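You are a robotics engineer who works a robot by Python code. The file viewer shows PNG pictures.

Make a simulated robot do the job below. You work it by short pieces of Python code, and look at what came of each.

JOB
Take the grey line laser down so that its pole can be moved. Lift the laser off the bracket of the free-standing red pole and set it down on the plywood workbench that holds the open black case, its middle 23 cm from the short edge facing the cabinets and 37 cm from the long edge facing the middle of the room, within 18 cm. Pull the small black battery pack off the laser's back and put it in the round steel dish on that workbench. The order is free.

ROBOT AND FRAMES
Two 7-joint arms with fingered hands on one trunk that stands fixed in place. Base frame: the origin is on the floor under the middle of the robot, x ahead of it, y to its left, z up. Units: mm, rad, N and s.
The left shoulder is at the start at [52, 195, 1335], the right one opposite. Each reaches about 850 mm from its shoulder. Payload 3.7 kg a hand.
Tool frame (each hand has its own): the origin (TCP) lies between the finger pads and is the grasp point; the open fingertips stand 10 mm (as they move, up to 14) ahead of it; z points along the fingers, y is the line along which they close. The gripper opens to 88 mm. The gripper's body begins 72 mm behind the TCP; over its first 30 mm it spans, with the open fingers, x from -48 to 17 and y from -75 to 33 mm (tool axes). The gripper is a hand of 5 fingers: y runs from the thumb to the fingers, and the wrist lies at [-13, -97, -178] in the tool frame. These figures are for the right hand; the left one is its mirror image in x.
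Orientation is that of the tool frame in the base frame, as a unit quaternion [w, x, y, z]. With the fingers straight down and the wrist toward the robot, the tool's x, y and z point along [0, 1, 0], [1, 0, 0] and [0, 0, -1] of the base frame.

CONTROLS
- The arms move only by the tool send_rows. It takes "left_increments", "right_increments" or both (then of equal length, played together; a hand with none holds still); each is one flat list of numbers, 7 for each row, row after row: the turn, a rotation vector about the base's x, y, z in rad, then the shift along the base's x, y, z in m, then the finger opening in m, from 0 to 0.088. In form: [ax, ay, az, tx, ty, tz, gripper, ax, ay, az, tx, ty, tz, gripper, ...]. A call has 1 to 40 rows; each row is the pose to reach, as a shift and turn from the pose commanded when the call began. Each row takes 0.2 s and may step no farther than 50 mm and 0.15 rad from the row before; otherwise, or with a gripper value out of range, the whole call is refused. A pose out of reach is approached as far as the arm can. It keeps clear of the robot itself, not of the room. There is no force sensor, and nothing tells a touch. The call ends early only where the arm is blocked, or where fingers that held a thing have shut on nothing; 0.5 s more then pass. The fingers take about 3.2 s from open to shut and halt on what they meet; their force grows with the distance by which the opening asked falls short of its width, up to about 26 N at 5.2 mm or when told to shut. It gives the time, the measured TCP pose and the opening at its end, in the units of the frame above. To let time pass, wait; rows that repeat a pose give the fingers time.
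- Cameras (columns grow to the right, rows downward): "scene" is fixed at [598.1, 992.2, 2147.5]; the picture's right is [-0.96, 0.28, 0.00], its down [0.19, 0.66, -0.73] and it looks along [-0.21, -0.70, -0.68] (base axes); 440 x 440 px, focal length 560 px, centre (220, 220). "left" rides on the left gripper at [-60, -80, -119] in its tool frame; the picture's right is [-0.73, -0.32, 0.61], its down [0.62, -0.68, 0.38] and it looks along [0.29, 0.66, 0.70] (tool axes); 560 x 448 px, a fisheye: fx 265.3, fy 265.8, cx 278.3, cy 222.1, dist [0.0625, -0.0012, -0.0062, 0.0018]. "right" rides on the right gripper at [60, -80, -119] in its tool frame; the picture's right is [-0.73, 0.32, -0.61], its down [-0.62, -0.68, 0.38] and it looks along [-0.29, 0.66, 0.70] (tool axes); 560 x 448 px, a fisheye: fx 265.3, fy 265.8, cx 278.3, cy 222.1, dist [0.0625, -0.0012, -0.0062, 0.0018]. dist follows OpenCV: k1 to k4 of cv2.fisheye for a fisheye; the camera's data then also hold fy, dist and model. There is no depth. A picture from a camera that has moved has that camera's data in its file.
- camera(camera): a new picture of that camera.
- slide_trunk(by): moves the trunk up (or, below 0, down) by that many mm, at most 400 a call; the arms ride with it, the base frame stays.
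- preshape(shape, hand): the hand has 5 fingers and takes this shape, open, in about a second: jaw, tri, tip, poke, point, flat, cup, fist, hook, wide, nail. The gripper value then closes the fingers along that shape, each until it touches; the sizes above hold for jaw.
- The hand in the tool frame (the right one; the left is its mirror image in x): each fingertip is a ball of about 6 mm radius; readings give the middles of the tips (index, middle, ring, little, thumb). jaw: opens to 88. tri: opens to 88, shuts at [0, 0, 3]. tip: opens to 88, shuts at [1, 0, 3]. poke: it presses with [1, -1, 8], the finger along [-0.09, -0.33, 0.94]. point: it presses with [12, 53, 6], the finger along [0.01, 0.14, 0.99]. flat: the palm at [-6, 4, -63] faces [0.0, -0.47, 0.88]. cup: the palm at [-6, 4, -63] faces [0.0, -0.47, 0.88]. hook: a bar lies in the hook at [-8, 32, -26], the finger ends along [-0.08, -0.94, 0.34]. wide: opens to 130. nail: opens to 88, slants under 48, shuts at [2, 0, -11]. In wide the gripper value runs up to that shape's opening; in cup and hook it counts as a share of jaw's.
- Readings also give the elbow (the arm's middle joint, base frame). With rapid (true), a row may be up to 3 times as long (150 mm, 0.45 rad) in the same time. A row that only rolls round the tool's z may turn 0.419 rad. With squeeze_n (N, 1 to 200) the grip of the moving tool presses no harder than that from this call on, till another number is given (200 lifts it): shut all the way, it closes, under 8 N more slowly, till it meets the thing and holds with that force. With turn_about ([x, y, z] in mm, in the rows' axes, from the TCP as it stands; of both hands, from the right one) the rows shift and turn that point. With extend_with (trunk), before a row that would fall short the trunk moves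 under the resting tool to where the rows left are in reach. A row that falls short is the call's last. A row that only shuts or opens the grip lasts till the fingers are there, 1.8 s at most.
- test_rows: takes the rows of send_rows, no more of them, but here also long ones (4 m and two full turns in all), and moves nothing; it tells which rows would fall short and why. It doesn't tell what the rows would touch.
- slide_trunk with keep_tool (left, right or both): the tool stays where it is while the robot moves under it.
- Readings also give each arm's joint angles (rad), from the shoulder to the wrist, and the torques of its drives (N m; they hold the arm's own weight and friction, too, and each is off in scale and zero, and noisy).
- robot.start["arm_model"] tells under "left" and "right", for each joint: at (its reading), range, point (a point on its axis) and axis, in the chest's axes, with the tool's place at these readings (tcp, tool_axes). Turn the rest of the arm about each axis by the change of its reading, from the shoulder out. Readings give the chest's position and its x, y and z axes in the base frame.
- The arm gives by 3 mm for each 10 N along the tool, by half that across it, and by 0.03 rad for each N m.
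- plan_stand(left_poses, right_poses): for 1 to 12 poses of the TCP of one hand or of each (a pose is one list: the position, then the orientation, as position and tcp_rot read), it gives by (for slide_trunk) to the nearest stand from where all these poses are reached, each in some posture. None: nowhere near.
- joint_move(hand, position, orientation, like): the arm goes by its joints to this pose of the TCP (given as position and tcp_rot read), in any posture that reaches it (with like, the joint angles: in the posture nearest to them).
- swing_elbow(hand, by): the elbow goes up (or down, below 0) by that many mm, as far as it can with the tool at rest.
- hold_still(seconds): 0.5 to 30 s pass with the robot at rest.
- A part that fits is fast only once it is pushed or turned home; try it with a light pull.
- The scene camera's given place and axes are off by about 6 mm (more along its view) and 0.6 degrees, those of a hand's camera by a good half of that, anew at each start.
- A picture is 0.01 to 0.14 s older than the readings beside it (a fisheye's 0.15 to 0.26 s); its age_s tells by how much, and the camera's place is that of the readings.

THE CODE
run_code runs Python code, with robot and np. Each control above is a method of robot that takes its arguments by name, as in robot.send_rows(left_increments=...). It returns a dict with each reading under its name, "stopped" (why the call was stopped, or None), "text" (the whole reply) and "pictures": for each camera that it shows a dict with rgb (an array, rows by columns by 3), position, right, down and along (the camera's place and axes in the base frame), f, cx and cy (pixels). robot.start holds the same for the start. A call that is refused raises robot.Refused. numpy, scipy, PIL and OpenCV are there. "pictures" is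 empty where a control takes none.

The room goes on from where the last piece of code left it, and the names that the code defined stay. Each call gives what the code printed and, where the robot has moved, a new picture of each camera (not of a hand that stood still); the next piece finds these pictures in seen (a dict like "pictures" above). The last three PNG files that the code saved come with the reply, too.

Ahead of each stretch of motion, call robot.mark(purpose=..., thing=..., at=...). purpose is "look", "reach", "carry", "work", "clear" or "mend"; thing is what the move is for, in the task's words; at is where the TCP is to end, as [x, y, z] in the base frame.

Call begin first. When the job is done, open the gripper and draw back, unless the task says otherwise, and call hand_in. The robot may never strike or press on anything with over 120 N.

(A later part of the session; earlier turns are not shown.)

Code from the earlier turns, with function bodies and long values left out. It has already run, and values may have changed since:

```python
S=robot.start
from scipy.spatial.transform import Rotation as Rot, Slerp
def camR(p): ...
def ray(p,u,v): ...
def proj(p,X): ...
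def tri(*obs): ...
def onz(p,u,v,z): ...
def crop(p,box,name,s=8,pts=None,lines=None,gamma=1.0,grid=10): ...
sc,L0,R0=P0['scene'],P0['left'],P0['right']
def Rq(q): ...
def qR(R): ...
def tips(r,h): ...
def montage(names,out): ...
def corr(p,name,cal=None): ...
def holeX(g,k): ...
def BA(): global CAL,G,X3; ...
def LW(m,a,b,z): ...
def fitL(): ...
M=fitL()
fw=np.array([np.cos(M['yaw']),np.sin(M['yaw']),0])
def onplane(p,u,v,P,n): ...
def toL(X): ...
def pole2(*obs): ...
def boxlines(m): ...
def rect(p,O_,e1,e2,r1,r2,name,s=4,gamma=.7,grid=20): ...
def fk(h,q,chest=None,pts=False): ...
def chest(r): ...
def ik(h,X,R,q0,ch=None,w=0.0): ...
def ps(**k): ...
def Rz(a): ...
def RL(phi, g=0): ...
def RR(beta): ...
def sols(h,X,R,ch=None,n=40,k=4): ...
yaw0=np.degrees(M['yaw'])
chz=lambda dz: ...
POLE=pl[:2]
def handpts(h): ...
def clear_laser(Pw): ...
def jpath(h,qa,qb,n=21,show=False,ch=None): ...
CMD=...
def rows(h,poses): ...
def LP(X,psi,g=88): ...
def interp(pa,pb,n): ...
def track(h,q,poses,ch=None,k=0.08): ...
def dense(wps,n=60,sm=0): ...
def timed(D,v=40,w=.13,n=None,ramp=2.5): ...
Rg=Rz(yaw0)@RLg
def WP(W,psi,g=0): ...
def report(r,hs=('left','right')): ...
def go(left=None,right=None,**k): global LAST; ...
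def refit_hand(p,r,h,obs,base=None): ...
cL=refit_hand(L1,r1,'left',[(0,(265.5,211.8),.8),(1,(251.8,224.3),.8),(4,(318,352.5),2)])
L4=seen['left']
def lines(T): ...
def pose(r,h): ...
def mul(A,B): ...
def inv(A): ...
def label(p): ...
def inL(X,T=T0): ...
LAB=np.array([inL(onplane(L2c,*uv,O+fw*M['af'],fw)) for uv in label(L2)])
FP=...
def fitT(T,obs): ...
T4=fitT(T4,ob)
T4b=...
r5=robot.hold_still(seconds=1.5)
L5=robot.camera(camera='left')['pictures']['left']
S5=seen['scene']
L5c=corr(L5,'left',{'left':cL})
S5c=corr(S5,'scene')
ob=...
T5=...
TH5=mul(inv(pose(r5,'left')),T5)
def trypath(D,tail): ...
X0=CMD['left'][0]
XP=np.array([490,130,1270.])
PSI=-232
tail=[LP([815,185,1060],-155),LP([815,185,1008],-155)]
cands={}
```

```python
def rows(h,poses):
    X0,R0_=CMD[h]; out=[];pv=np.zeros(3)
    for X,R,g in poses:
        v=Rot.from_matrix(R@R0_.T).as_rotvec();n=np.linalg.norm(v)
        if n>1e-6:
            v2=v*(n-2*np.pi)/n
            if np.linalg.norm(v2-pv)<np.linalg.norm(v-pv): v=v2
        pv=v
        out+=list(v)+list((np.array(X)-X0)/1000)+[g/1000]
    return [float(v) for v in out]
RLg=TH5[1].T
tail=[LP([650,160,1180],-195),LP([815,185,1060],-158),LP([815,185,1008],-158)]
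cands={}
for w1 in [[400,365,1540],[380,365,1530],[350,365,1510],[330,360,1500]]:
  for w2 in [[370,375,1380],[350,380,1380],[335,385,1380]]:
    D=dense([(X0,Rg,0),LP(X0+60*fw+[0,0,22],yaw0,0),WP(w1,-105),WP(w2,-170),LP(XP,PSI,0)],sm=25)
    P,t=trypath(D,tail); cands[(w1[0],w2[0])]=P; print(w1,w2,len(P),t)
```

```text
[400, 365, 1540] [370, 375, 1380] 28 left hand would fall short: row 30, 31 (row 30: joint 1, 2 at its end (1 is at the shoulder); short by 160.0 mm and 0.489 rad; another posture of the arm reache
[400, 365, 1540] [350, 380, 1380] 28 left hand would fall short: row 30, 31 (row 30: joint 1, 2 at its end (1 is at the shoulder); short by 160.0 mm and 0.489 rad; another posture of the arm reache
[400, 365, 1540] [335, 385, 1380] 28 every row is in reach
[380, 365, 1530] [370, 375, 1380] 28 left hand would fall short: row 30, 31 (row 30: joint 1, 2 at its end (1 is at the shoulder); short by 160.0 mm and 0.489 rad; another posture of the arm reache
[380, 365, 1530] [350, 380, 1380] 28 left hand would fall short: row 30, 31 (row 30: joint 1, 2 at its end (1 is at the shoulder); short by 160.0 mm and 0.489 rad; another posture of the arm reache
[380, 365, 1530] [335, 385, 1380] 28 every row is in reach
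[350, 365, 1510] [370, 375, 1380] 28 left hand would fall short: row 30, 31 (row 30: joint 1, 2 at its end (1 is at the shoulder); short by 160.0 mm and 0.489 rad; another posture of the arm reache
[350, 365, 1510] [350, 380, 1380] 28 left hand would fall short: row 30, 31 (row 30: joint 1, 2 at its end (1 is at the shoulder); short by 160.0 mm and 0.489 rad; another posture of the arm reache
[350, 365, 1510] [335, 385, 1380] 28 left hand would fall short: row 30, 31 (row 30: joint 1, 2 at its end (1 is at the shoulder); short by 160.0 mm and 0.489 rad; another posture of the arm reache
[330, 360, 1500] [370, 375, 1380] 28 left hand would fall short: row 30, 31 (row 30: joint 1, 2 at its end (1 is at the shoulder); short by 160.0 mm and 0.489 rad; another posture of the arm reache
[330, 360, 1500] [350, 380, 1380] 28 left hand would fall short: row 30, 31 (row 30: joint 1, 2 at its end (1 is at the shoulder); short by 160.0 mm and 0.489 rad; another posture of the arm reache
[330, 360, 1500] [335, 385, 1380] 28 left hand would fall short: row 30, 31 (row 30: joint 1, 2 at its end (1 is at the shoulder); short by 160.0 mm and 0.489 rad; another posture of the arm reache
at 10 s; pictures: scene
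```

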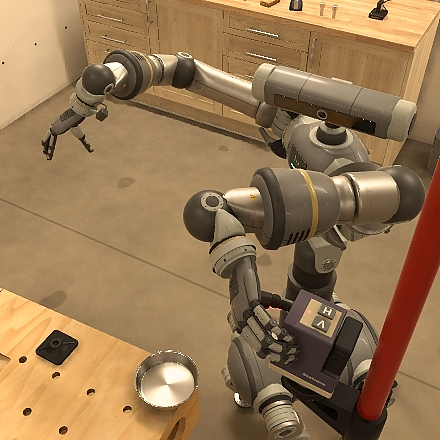

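```python
def mk(w1,w2,p1=-105,p2=-170,XP_=None):
    return dense([(X0,Rg,0),LP(X0+60*fw+[0,0,22],yaw0,0),WP(w1,p1),WP(w2,p2),LP(XP if XP_ is None else XP_,PSI,0)],sm=25)
for z in [1400,1370,1340,1310]:
  for y in [370,400,430]:
    print(z,y,[(x,trypath(mk([390,385,1520],[x,y,z]),tail)[1][:5]) for x in [370,350,335,320,305]])
```

```text
1400 370 [(370, 'left '), (350, 'left '), (335, 'left '), (320, 'every'), (305, 'every')]
1400 400 [(370, 'left '), (350, 'every'), (335, 'every'), (320, 'every'), (305, 'every')]
1400 430 [(370, 'left '), (350, 'every'), (335, 'every'), (320, 'every'), (305, 'every')]
1370 370 [(370, 'left '), (350, 'left '), (335, 'left '), (320, 'every'), (305, 'every')]
1370 400 [(370, 'left '), (350, 'every'), (335, 'every'), (320, 'every'), (305, 'every')]
1370 430 [(370, 'every'), (350, 'every'), (335, 'every'), (320, 'every'), (305, 'every')]
1340 370 [(370, 'left '), (350, 'left '), (335, 'left '), (320, 'every'), (305, 'every')]
1340 400 [(370, 'left '), (350, 'every'), (335, 'every'), (320, 'every'), (305, 'every')]
1340 430 [(370, 'every'), (350, 'every'), (335, 'every'), (320, 'every'), (305, 'every')]
1310 370 [(370, 'left '), (350, 'every'), (335, 'left '), (320, 'left '), (305, 'every')]
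1310 400 [(370, 'left '), (350, 'left '), (335, 'every'), (320, 'every'), (305, 'every')]
1310 430 [(370, 'left '), (350, 'every'), (335, 'every'), (320, 'every'), (305, 'every')]
at 10 s; pictures: scene
```

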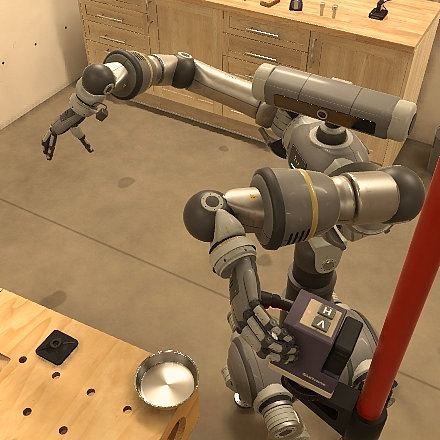

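```python
PL=timed(mk([390,385,1530],[330,415,1380]),v=38,w=.125)
corn=np.array([[a,b,z] for a in (-51,-7,37) for b in (-30,0,30) for z in (0,107)])
disc=LW(M,-7,0,1479)
for X,R,g in PL:
    T=mul((X,R),TH5);Pw=np.r_[T[0]+corn@T[1].T,X+handpts('left')@R.T]
    db=np.hypot(np.maximum(0,np.linalg.norm(Pw[:,:2]-disc[:2],axis=1)-38),np.maximum(0,Pw[:,2]-1479.5)).min()
    print(X.round(),round(np.degrees(np.arctan2(T[1][1,0],T[1][0,0]))),'pole',round(np.linalg.norm(Pw[:,:2]-POLE,axis=1).min()-16),'bracket',round(db))
BETA=82
TP=mul(PL[-1][:2],TH5)
GB=(np.array([-40,0,86.]),RR(BETA))
XB,RB=mul(TP,GB); XBpre=XB-75*RB[:,2]
PR=timed(dense([(*CMD['right'],88),(XBpre,RB,72)]),n=20)
PR=[(*CMD['right'],88)]*(len(PL)-len(PR))+PR
print(len(PL),XB,XBpre)
print(robot.test_rows(left_increments=rows('left',PL+[PL[-1]]*2),right_increments=rows('right',PR+[(XB,RB,72),(XB+[0,0,80]-20*RB[:,2],RB,72)]))['text'])
```

```text
[ 387.  595. 1555.] -43 pole 28 bracket 14
[ 403.  580. 1562.] -44 pole 51 bracket 24
[ 428.  559. 1567.] -48 pole 86 bracket 33
[ 441.  553. 1557.] -55 pole 96 bracket 24
[ 453.  550. 1546.] -62 pole 104 bracket 13
[ 464.  548. 1535.] -69 pole 116 bracket 11
[ 475.  545. 1524.] -77 pole 130 bracket 28
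[ 486.  542. 1512.] -84 pole 146 bracket 47
[ 497.  539. 1501.] -91 pole 164 bracket 67
[ 508.  536. 1490.] -98 pole 183 bracket 78
[ 516.  529. 1477.] -105 pole 193 bracket 85
[ 519.  514. 1462.] -112 pole 203 bracket 95
[ 519.  495. 1446.] -120 pole 214 bracket 105
[ 519.  476. 1429.] -127 pole 225 bracket 117
[ 519.  457. 1413.] -134 pole 238 bracket 130
[ 519.  438. 1396.] -141 pole 252 bracket 144
[ 519.  419. 1380.] -148 pole 254 bracket 159
[ 519.  400. 1363.] -155 pole 252 bracket 165
[ 519.  381. 1347.] -162 pole 252 bracket 164
[ 518.  360. 1332.] -170 pole 254 bracket 165
[ 516.  336. 1323.] -177 pole 261 bracket 171
[ 513.  309. 1316.] 176 pole 272 bracket 180
[ 509.  283. 1309.] 169 pole 284 bracket 191
[ 506.  256. 1302.] 162 pole 299 bracket 205
[ 503.  230. 1295.] 155 pole 317 bracket 221
[ 499.  203. 1289.] 148 pole 337 bracket 239
[ 496.  176. 1282.] 140 pole 359 bracket 261
[ 493.  151. 1275.] 134 pole 383 bracket 284
[ 491.  135. 1271.] 129 pole 400 bracket 300
[ 490.  130. 1270.] 128 pole 405 bracket 305
30 [ 529.55760445   82.72738165 1302.54217326] [ 575.28284696   24.20174012 1312.98015584]
every row is in reach
left fingertips at the last pose, as now bent (base frame): [[469.0, 109.0, 1262.0], [471.0, 105.0, 1276.0], [470.0, 106.0, 1291.0], [465.0, 112.0, 1305.0], [523.0, 153.0, 1271.0]]
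right fingertips at the last pose, as now bent (base frame): [[579.0, 99.0, 1391.0], [580.0, 99.0, 1377.0], [583.0, 95.0, 1364.0], [593.0, 80.0, 1353.0], [502.0, 36.0, 1387.0]]
at 10 s; pictures: scene
```

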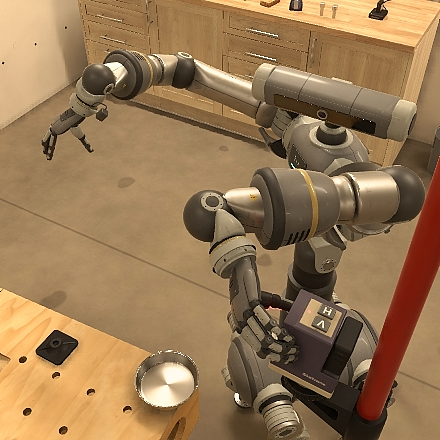

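```python
def mk2(w1,w2): return dense([(X0,Rg,0),LP(X0+75*fw+[0,0,20],yaw0-8,0),WP(w1,-108),WP(w2,-172),LP(XP,PSI,0)],sm=25)
for w2 in [[330,415,1380],[345,415,1380],[330,395,1380],[315,415,1380],[330,415,1400],[330,415,1360]]: print(w2,trypath(mk2([395,378,1535],w2),tail)[1])
PL=timed(mk2([395,378,1535],[330,415,1380]),v=38,w=.125)
print(len(PL),robot.test_rows(left_increments=rows('left',PL+tail))['text'])
for X,R,g in PL[:10]:
    T=mul((X,R),TH5);Pw=np.r_[T[0]+corn@T[1].T,X+handpts('left')@R.T]
    db=np.hypot(np.maximum(0,np.linalg.norm(Pw[:,:2]-disc[:2],axis=1)-38),np.maximum(0,Pw[:,2]-1479.5)).min()
    print(X.round(),round(np.degrees(np.arctan2(T[1][1,0],T[1][0,0]))),'pole',round(np.linalg.norm(Pw[:,:2]-POLE,axis=1).min()-16),'bracket',round(db))
```

```text
[330, 415, 1380] every row is in reach
[345, 415, 1380] every row is in reach
[330, 395, 1380] every row is in reach
[315, 415, 1380] every row is in reach
[330, 415, 1400] every row is in reach
[330, 415, 1360] every row is in reach
30 every row is in reach
left fingertips at the last pose, as now bent (base frame): [[831.0, 158.0, 1000.0], [834.0, 159.0, 1014.0], [834.0, 158.0, 1029.0], [827.0, 155.0, 1043.0], [802.0, 222.0, 1009.0]]
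[ 387.  595. 1554.] -43 pole 27 bracket 14
[ 403.  579. 1560.] -46 pole 51 bracket 21
[ 428.  556. 1566.] -52 pole 85 bracket 32
[ 446.  545. 1562.] -59 pole 104 bracket 28
[ 458.  541. 1551.] -66 pole 115 bracket 19
[ 471.  537. 1540.] -73 pole 128 bracket 24
[ 483.  534. 1529.] -80 pole 144 bracket 41
[ 495.  530. 1518.] -87 pole 162 bracket 61
[ 507.  527. 1507.] -94 pole 181 bracket 82
[ 519.  523. 1495.] -101 pole 201 bracket 94
at 10 s; pictures: scene
```

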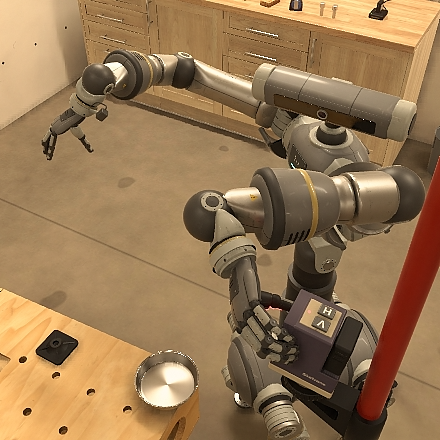

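```python
robot.mark(purpose='carry',thing='grey line laser',at=XP.tolist())
r6=go(left=PL,right=PR)
```

```text
t 16.6 stopped None chest [33.5, -0.2, 1336.5]
left [ 491.   130.1 1269.1] err [ 1.   0.1 -0.9] [-0.003  0.003 -0.001] w 59.1
  q [0.628, 0.833, -0.293, 1.915, 2.15, -1.189, -2.325] elbow [211.1, 434.1, 1165.0]
  tau [13.41, 7.49, 8.66, 3.73, 1.14, 1.41, -0.09]
  tips [[-5.5, 30.7, 2.8], [8.2, 31.1, 3.7], [22.2, 30.3, 0.9], [35.4, 28.2, -10.1], [-0.7, -39.0, 2.0]]
right [ 576.4   23.7 1313.8] err [ 1.1 -0.5  0.8] [ 0.    -0.     0.002] w 71.1
  q [1.21, 0.447, -0.902, 1.234, -0.829, 1.077, -2.78] elbow [349.4, -317.8, 1244.1]
  tau [18.95, 1.33, 7.79, 2.84, 0.58, -0.23, -0.26]
  tips [[5.1, 42.4, 3.4], [-9.0, 42.1, 3.5], [-23.1, 43.5, 0.7], [-35.9, 42.9, -13.1], [0.5, -42.8, 2.2]]
{"left joints allow a turn about the tool's z of": [2.618, -2.793], "right joints allow a turn about the tool's z of": [1.745, -0.175]}
at 17 s; pictures: scene, right, left
```

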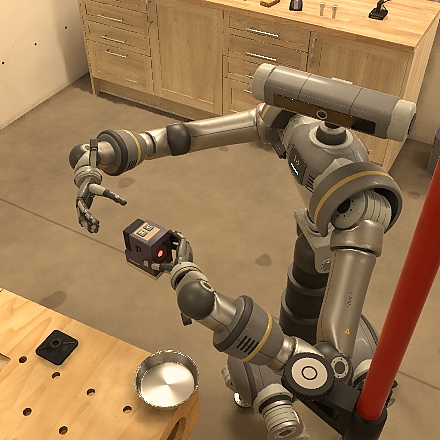

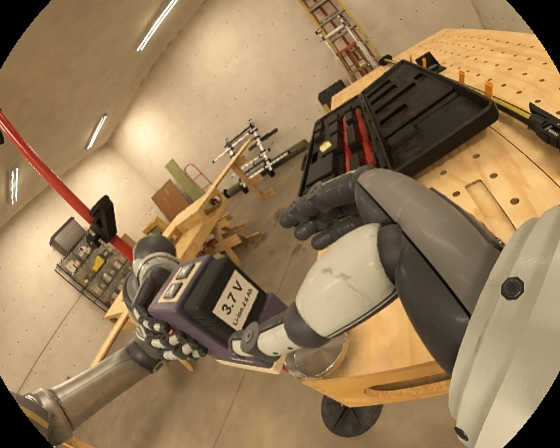

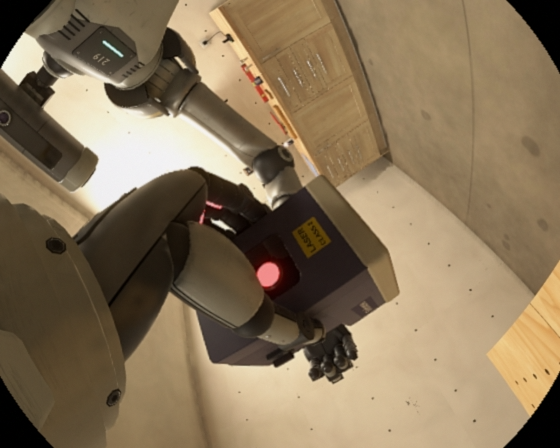

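```python
L6,R6,S6=seen['left'],seen['right'],seen['scene']
cR=refit_hand(R0,S,'right',[(0,(290,211.5),.8),(1,(304.5,225),.8),(2,(321.3,234.8),.8),(4,(236.5,355),2)]);print(cR)
L6c=corr(L6,'left',{'left':cL});R6c=corr(R6,'right',{'right':cR});S6c=corr(S6,'scene')
T6=mul(pose(r6,'left'),TH5)
print(label(L6).round(1).ravel())
crop(R6c,(120,195,330,390),'a.png',6,gamma=.55,lines=lines(T6),pts=np.r_[tips(r6,'left'),tips(r6,'right')])
crop(L6c,(190,160,420,400),'b.png',5,gamma=.55,lines=lines(T6),pts=tips(r6,'right'))
crop(R6c,(140,240,300,385),'c.png',8,gamma=.45)
```

```text
[-0.50347454  1.93765749  2.03898388 -0.00108967 -0.00092656  0.00018919]
[291.3 231.8 313.  216.1 330.9 240.7 307.1 258.3]
at 17 s; pictures: a.png, b.png, c.png
```

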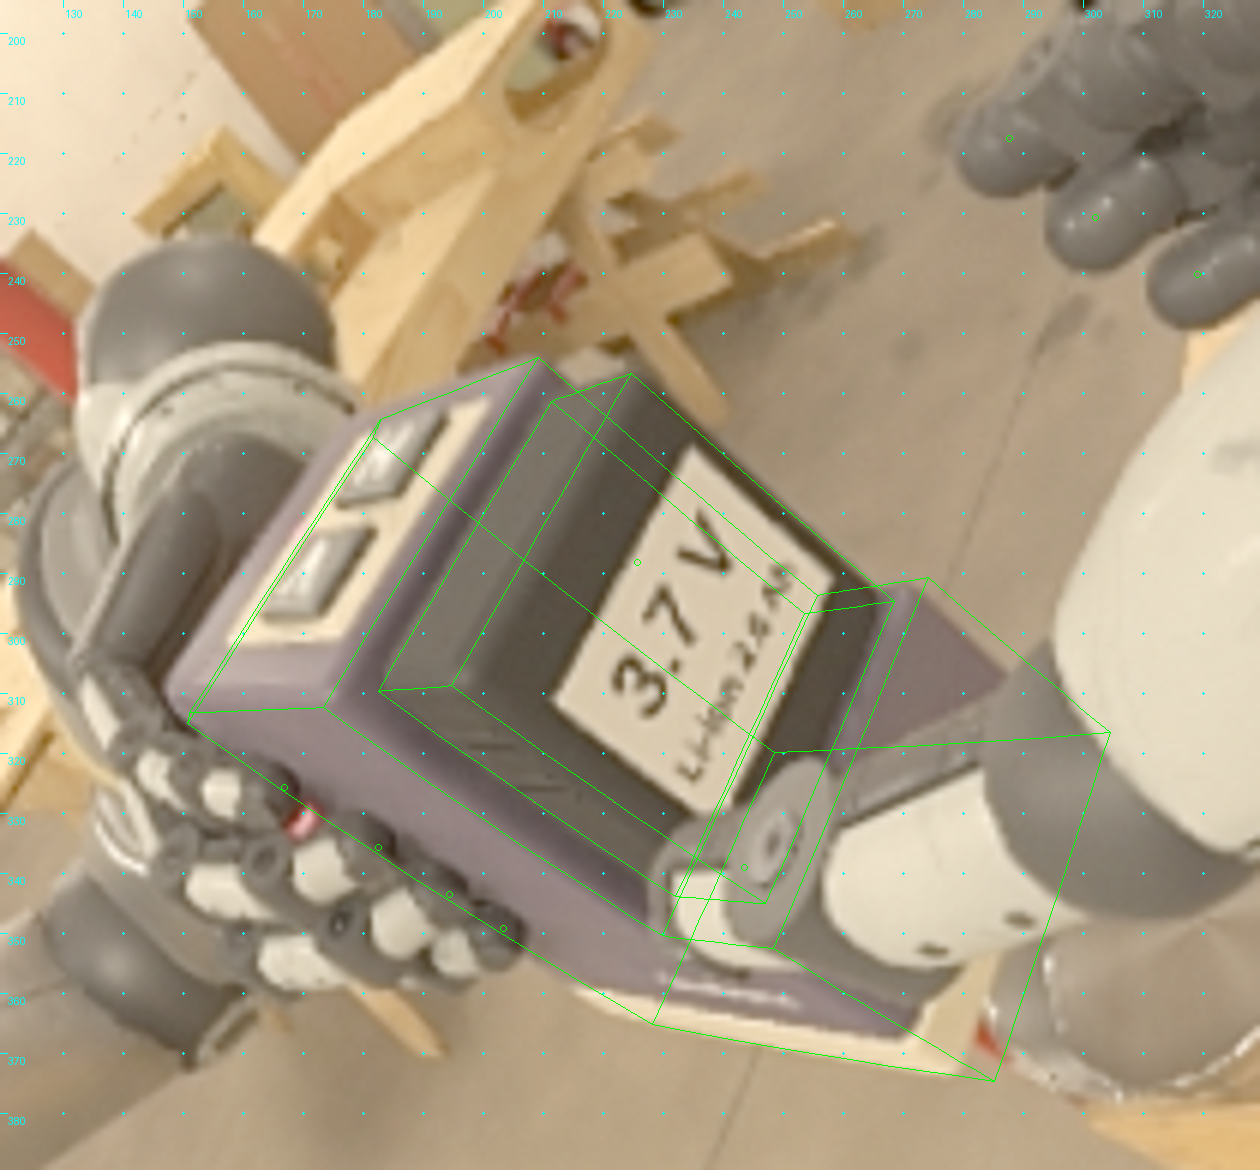

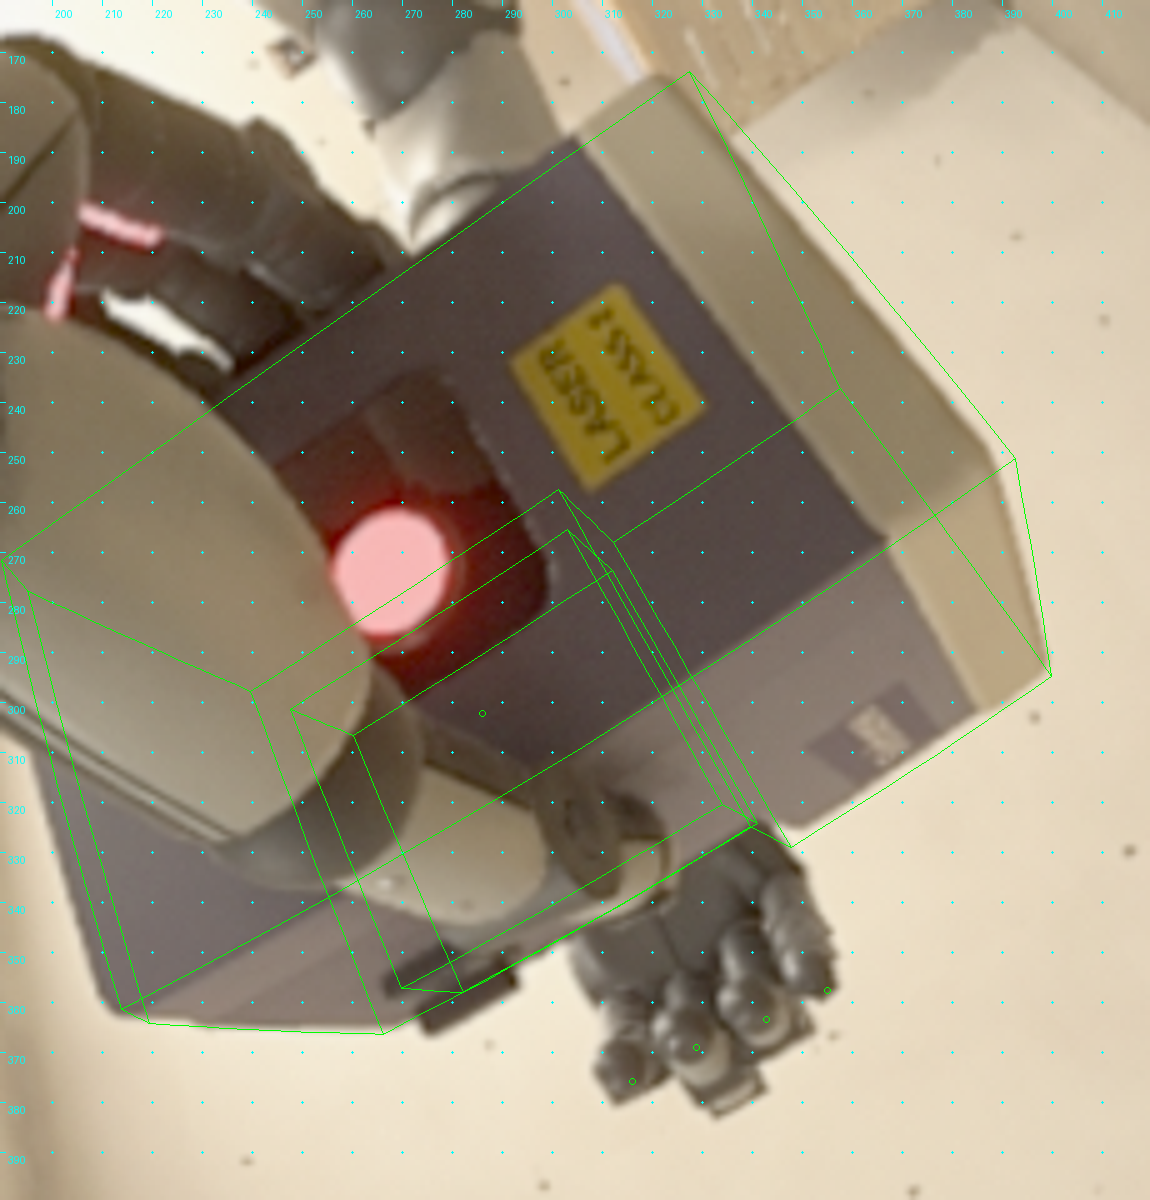

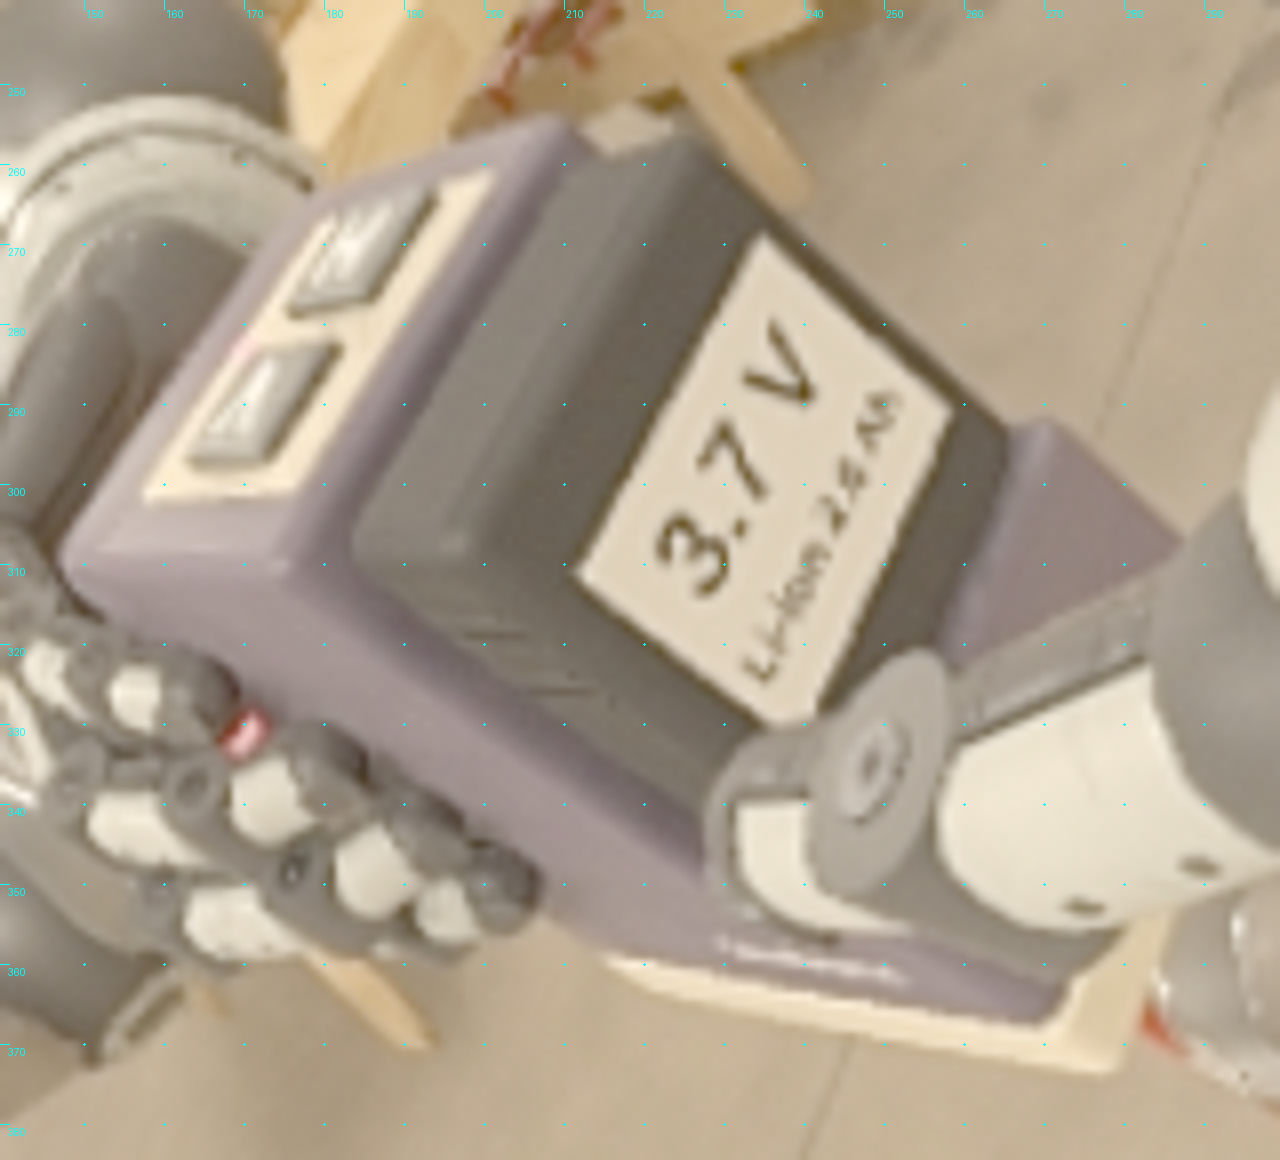

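```python
FP['bbl']=np.array([-50.8,30,13.4])
ob=[(L6c,P,uv,.7) for P,uv in zip(LAB,label(L6))]+[(L6c,FP[k],uv,1) for k,uv in dict(bfr=(367,267),bfl=(304.5,186),bbr=(385.7,301.3),ledge=(349.5,325.5),tbr=(270,365.5)).items()]
obr=[(R6c,FP[k],uv,1) for k,uv in dict(bH=(201,260.5),bV=(176.3,301),fV=(157.3,302),bbl=(270.5,367.7),bfl=(215,359),ledge=(271,291.7)).items()]
Ta=fitT(T6,ob);Tb=fitT(T6,obr);T6=fitT(T6,ob+obr)
print([inL(t,T6).round(1) for t in tips(r6,'left')])
for T in (Tb,T6):
  print([inL(onplane(R6c,*uv,T[0]+T[1]@[-48.5,0,0],T[1][:,0]),T).round(1) for uv in [(235,268.5),(258.7,290.7),(211.3,311.3),(225.5,256),(265.5,294),(197,308)]])
  print([inL(onplane(R6c,*uv,T[0]+T[1]@[0,25,0],T[1][:,1]),T).round(1) for uv in [(183,309),(197,308.5),(197,319),(205.5,319),(205,326),(214,326)]])
crop(R6c,(120,225,310,390),'a.png',6,gamma=.55,lines=lines(T6),pts=np.r_[tips(r6,'left'),tips(r6,'right')])
crop(S6c,(65,175,215,295),'b.png',8,gamma=.65,lines=lines(T6),pts=np.r_[tips(r6,'left'),tips(r6,'right')])
```

```text
rms 0.36 pos [ 504.6  114.7 1215.6] ypr [128.4  -2.1   0.9]
rms 0.65 pos [ 502.1  121.2 1215.5] ypr [128.3  -1.9   1.1]
rms 1.18 pos [ 503.8  117.4 1215.8] ypr [127.7  -1.6   1.2]
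[array([15.8, 33.7, 45. ]), array([12.6, 34.6, 58.4]), array([13. , 34.7, 72.7]), array([21.8, 34. , 87.6]), array([ 19.7, -35.5,  53.9])]
[array([-48.5, -22.2,  89. ]), array([-48.5, -21.9,  57.8]), array([-48.5,  20.1,  89.2]), array([-48.5, -24.7, 102.3]), array([-48.5, -24.1,  49.5]), array([-48.5,  25. , 100.7])]
[array([-25.2,  25. , 100.3]), array([-47.7,  25. , 100.1]), array([-26.7,  25. ,  86. ]), array([-40.2,  25. ,  86.1]), array([-24.2,  25. ,  75.2]), array([-38.8,  25. ,  75.8])]
[array([-48.5, -21.3,  90.3]), array([-48.5, -20.9,  59.9]), array([-48.5,  19.9,  90.2]), array([-48.5, -23.8, 103.3]), array([-48.5, -23.1,  51.8]), array([-48.5,  24.7, 101.4])]
[array([-25.8,  25. , 101.2]), array([-48.6,  25. , 101.2]), array([-27.2,  25. ,  87.2]), array([-40.9,  25. ,  87.5]), array([-24.7,  25. ,  76.6]), array([-39.6,  25. ,  77.4])]
at 17 s; pictures: a.png, b.png
```

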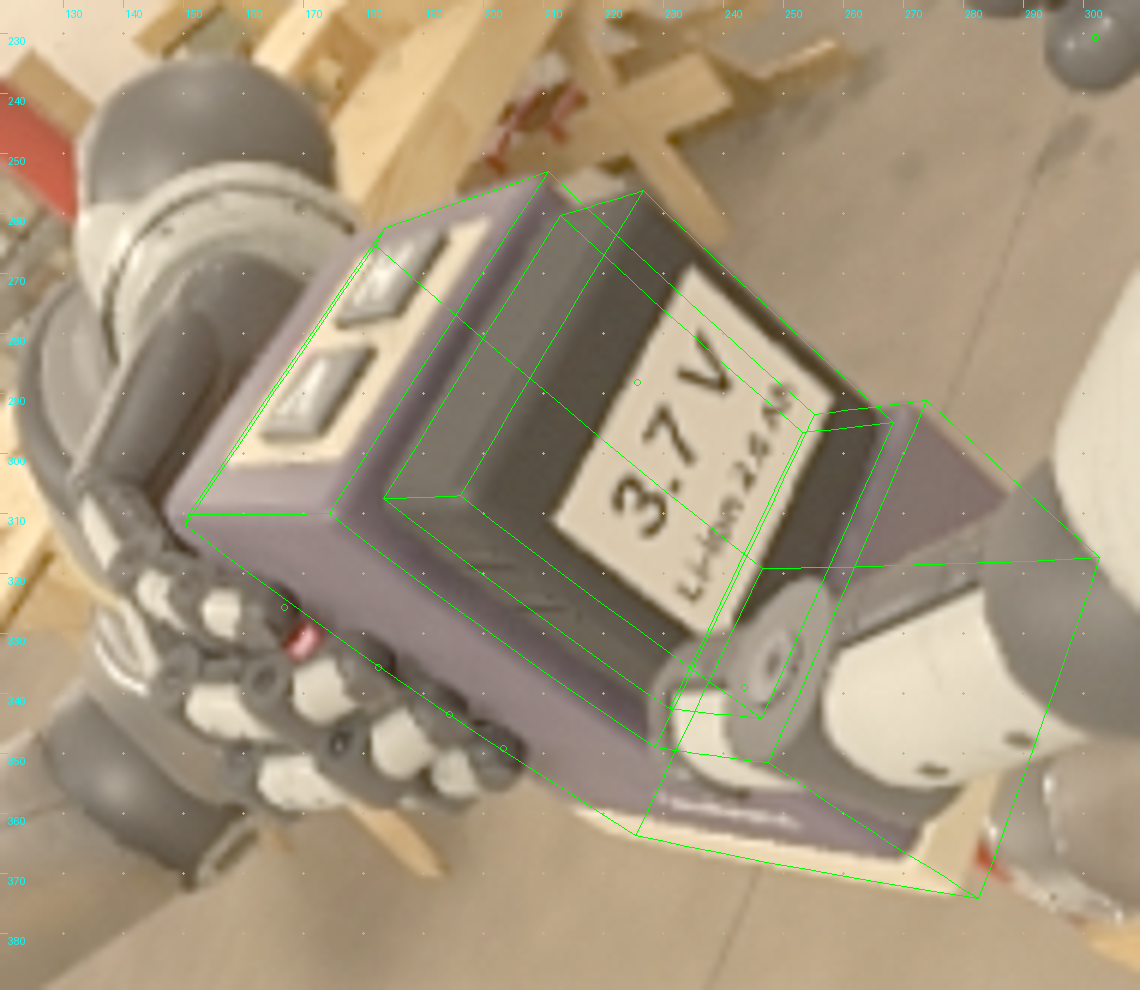

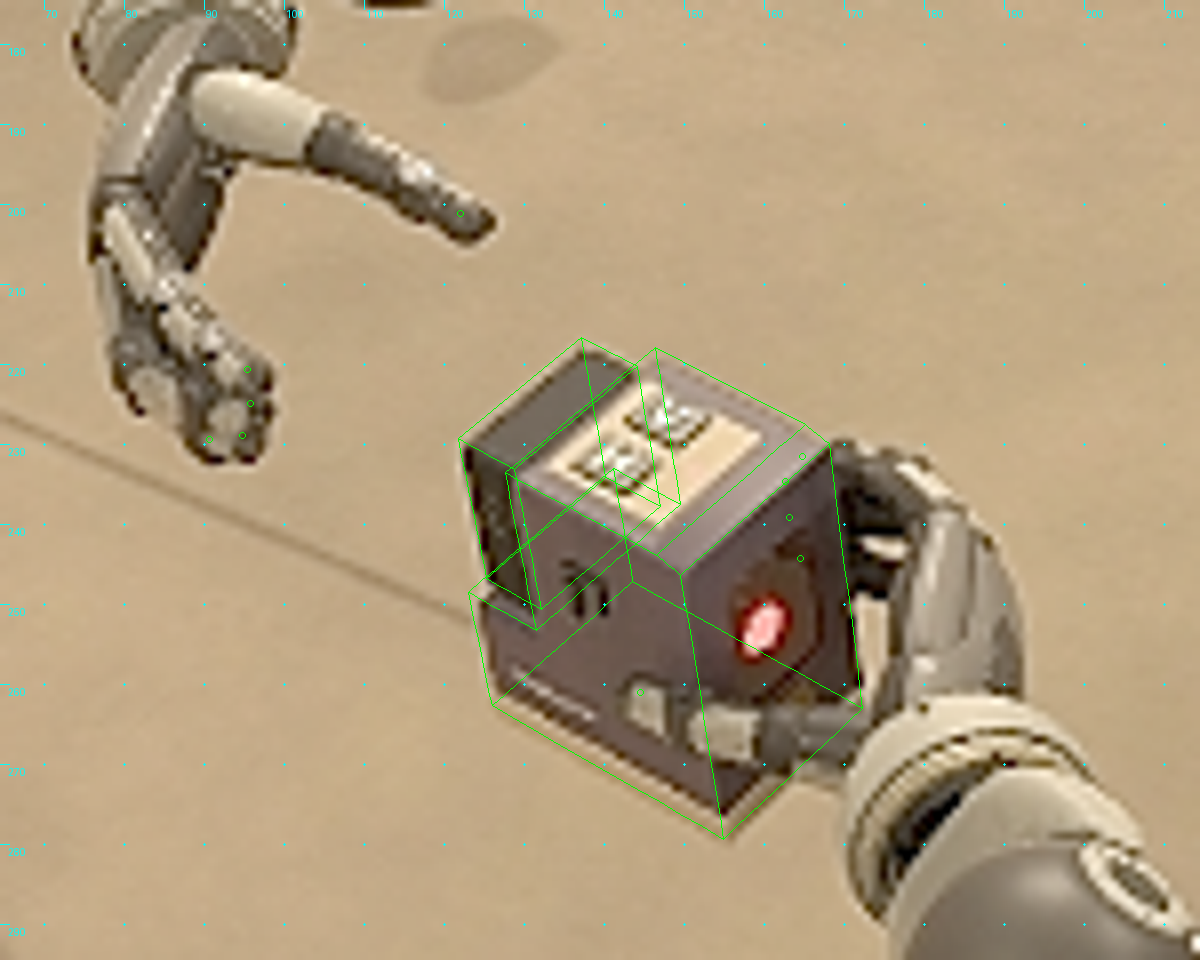

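```python
GB=(np.array([-40.5,0,85.5]),RR(BETA))
XB,RB=mul(T6,GB); XB=XB-[1.0,-.4,.6]
robot.mark(purpose='reach',thing='small black battery pack',at=XB.round().tolist())
r7=go(right=timed(dense([(*CMD['right'],72),(XB,RB,68)]),v=20,ramp=2))
report(r7,['left'])
R7=robot.camera(camera='right')['pictures']['right'];L7=robot.camera(camera='left')['pictures']['left'];S7=robot.camera(camera='scene')['pictures']['scene']
R7c=corr(R7,'right',{'right':cR});L7c=corr(L7,'left',{'left':cL});S7c=corr(S7,'scene')
print(label(L7).round(1).ravel());print([inL(t,T6).round(1) for t in tips(r7,'right')])
tp=np.r_[tips(r7,'left'),tips(r7,'right')]
crop(R7c,(130,190,360,390),'a.png',6,gamma=.55,lines=lines(T6),pts=tp)
crop(S7c,(85,185,205,295),'b.png',9,gamma=.65,pts=tp)
crop(L7c,(240,280,400,400),'c.png',7,gamma=.55,lines=lines(T6),pts=tp)
```

```text
t 18.1 stopped None chest [32.6, -0.1, 1333.6]
right [ 531.7   85.2 1302.2] err [1.3 0.2 2.6] [ 0.    -0.001 -0.001] w 67.5
  q [1.171, 0.447, -0.991, 1.463, -0.885, 0.846, -2.651] elbow [343.4, -319.1, 1225.8]
  tau [17.67, 0.87, 7.98, 2.3, 0.41, -0.39, -0.21]
  tips [[5.4, 40.7, 2.9], [-9.1, 39.8, 3.0], [-23.4, 42.0, -0.2], [-35.5, 41.3, -12.0], [0.0, -41.2, 1.8]]
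{"right joints allow a turn about the tool's z of": [1.92, -0.349]}
t 18.1 stopped None chest [32.6, -0.1, 1333.6]
left [ 491.1  130.6 1269.1] err [ 1.1  0.6 -0.9] [-0.002  0.003  0.001] w 59.1
  q [0.628, 0.834, -0.291, 1.916, 2.15, -1.187, -2.321] elbow [209.6, 435.8, 1165.6]
  tau [13.58, 7.17, 8.49, 3.37, 1.22, 1.31, -0.13]
  tips [[-5.5, 30.7, 2.8], [8.2, 31.1, 3.7], [22.2, 30.3, 0.9], [35.4, 28.2, -10.1], [-0.7, -39.0, 2.0]]
[291.  231.7 313.  216.2 331.1 240.8 307.1 258.1]
[array([-36.6, -41.2,  92.5]), array([-38.5, -40.3,  78.1]), array([-43.7, -42.5,  64.4]), array([-57. , -41.8,  54.1]), array([-38.3,  40.7,  87.2])]
at 18 s; pictures: scene, right, a.png, b.png, c.png
```

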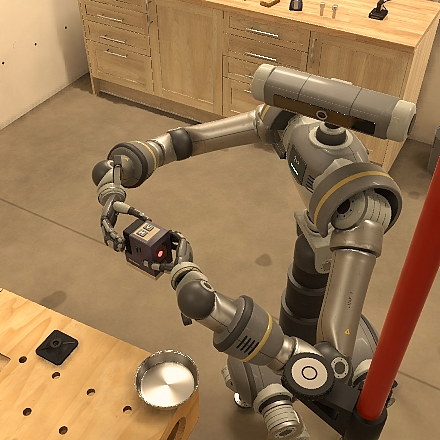

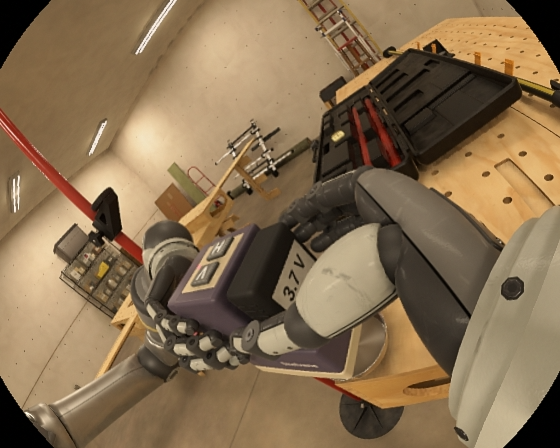

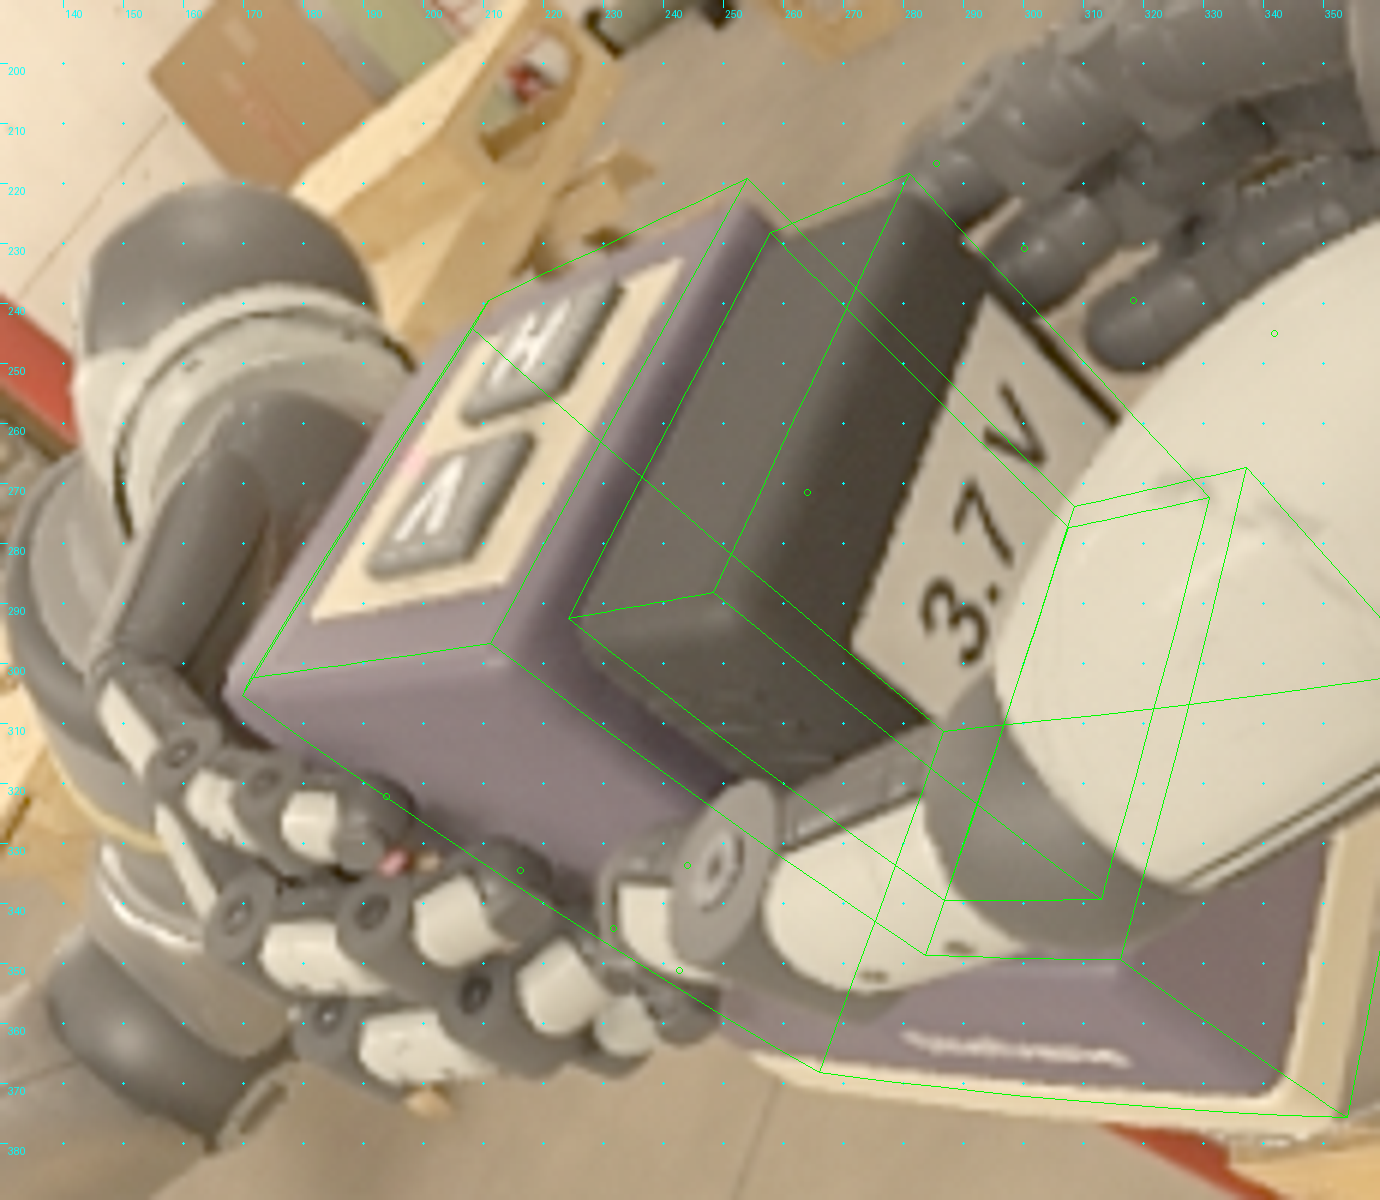

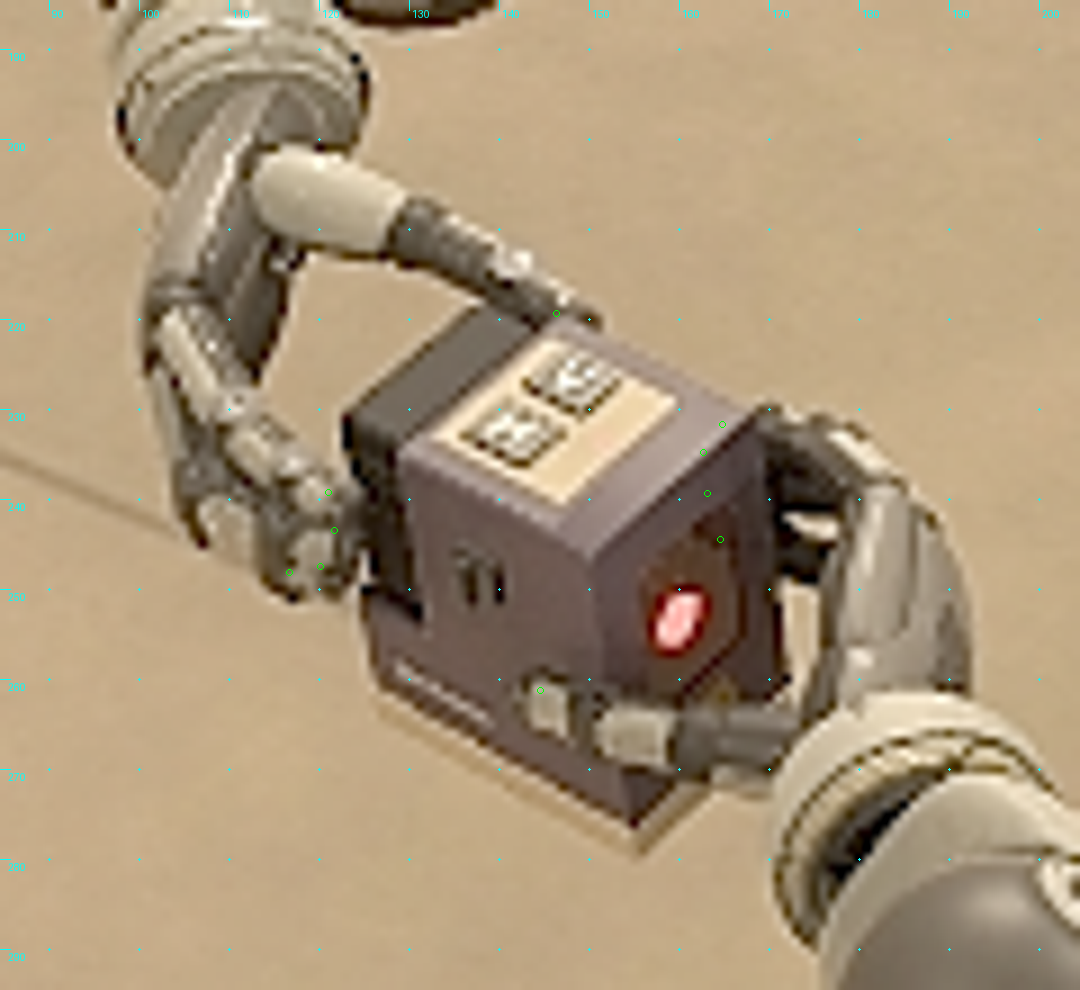

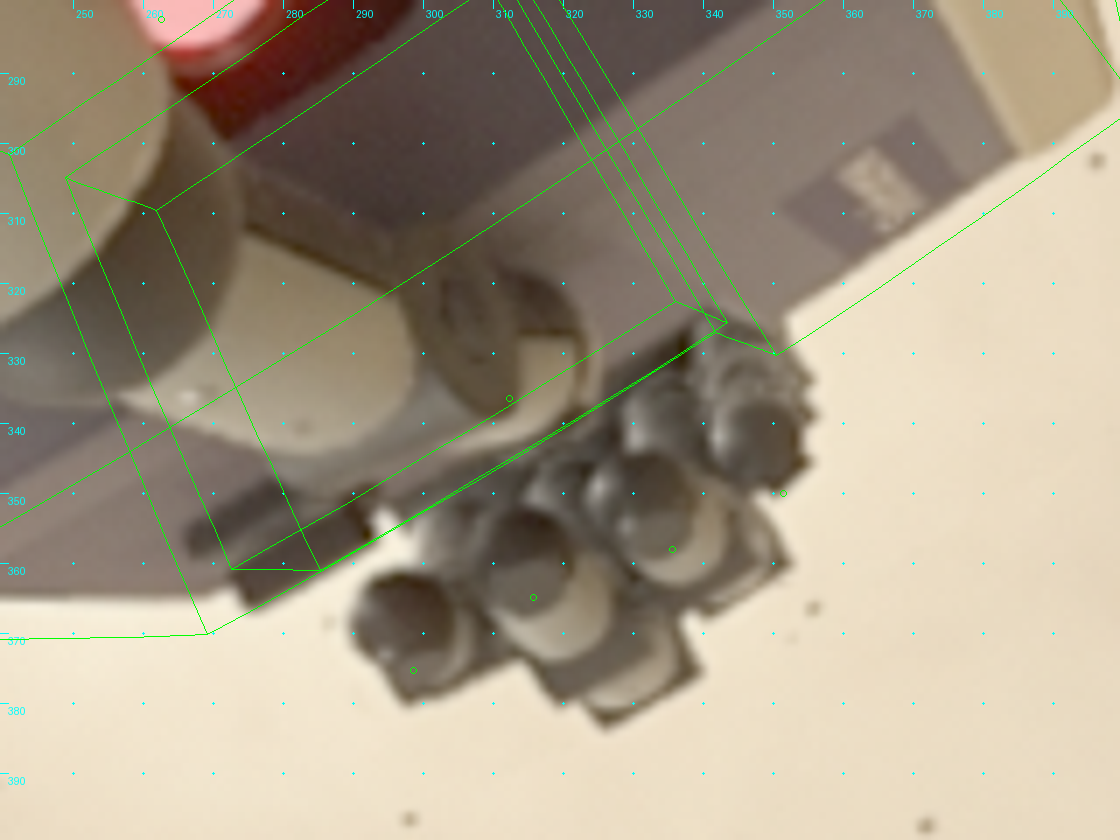

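```python
r8=go(right=[(XB,RB,0)])
def look(r,T,box_r=(130,190,360,390)):
    report(r,['left'])
    P={k:robot.camera(camera=k)['pictures'][k] for k in ('left','right','scene')}
    P=dict(left=corr(P['left'],'left',{'left':cL}),right=corr(P['right'],'right',{'right':cR}),scene=corr(P['scene'],'scene'))
    try: print(label(P['left']).round(1).ravel())
    except Exception as e: print('label',e)
    print([inL(t,T).round(1) for t in tips(r,'right')])
    crop(P['right'],box_r,'a.png',5,gamma=.55)
    crop(P['scene'],(85,165,205,295),'b.png',8,gamma=.65)
    crop(P['left'],(190,160,420,410),'c.png',5,gamma=.55)
    return P
P8=look(r8,T6)
```

```text
t 19.8 stopped None chest [32.5, -0.1, 1333.6]
right [ 531.6   85.  1302.2] err [ 1.2 -0.   2.6] [-0.001 -0.003 -0.001] w 42.2
  q [1.169, 0.447, -0.99, 1.463, -0.885, 0.85, -2.653] elbow [344.3, -315.3, 1224.8]
  tau [17.86, 1.11, 8.31, 2.11, 0.5, -0.44, -0.2]
  tips [[5.2, 29.5, 3.5], [-8.7, 31.0, 3.2], [-22.3, 31.1, 0.5], [-35.6, 27.0, -10.4], [0.5, -27.5, 2.4]]
{"right joints allow a turn about the tool's z of": [1.92, -0.349]}
t 19.8 stopped None chest [32.5, -0.1, 1333.6]
left [ 492.4  129.5 1268.7] err [ 2.4 -0.5 -1.3] [-0.003  0.005  0.001] w 59.1
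  q [0.628, 0.833, -0.291, 1.916, 2.152, -1.187, -2.321] elbow [209.6, 435.8, 1165.6]
  tau [13.39, 6.84, 8.28, 3.58, 1.19, 1.25, -0.15]
  tips [[-5.5, 30.7, 2.8], [8.2, 31.1, 3.7], [22.2, 30.3, 0.9], [35.4, 28.2, -10.1], [-0.7, -39.0, 2.0]]
[290.9 231.7 312.8 216.  330.9 240.9 306.7 258.1]
[array([-36.1, -29.8,  92.2]), array([-38.4, -31.3,  78.5]), array([-43. , -31.5,  65.4]), array([-55.6, -27.4,  53.8]), array([-37.8,  27.2,  87.6])]
at 20 s; pictures: scene, right, a.png, b.png, c.png
```

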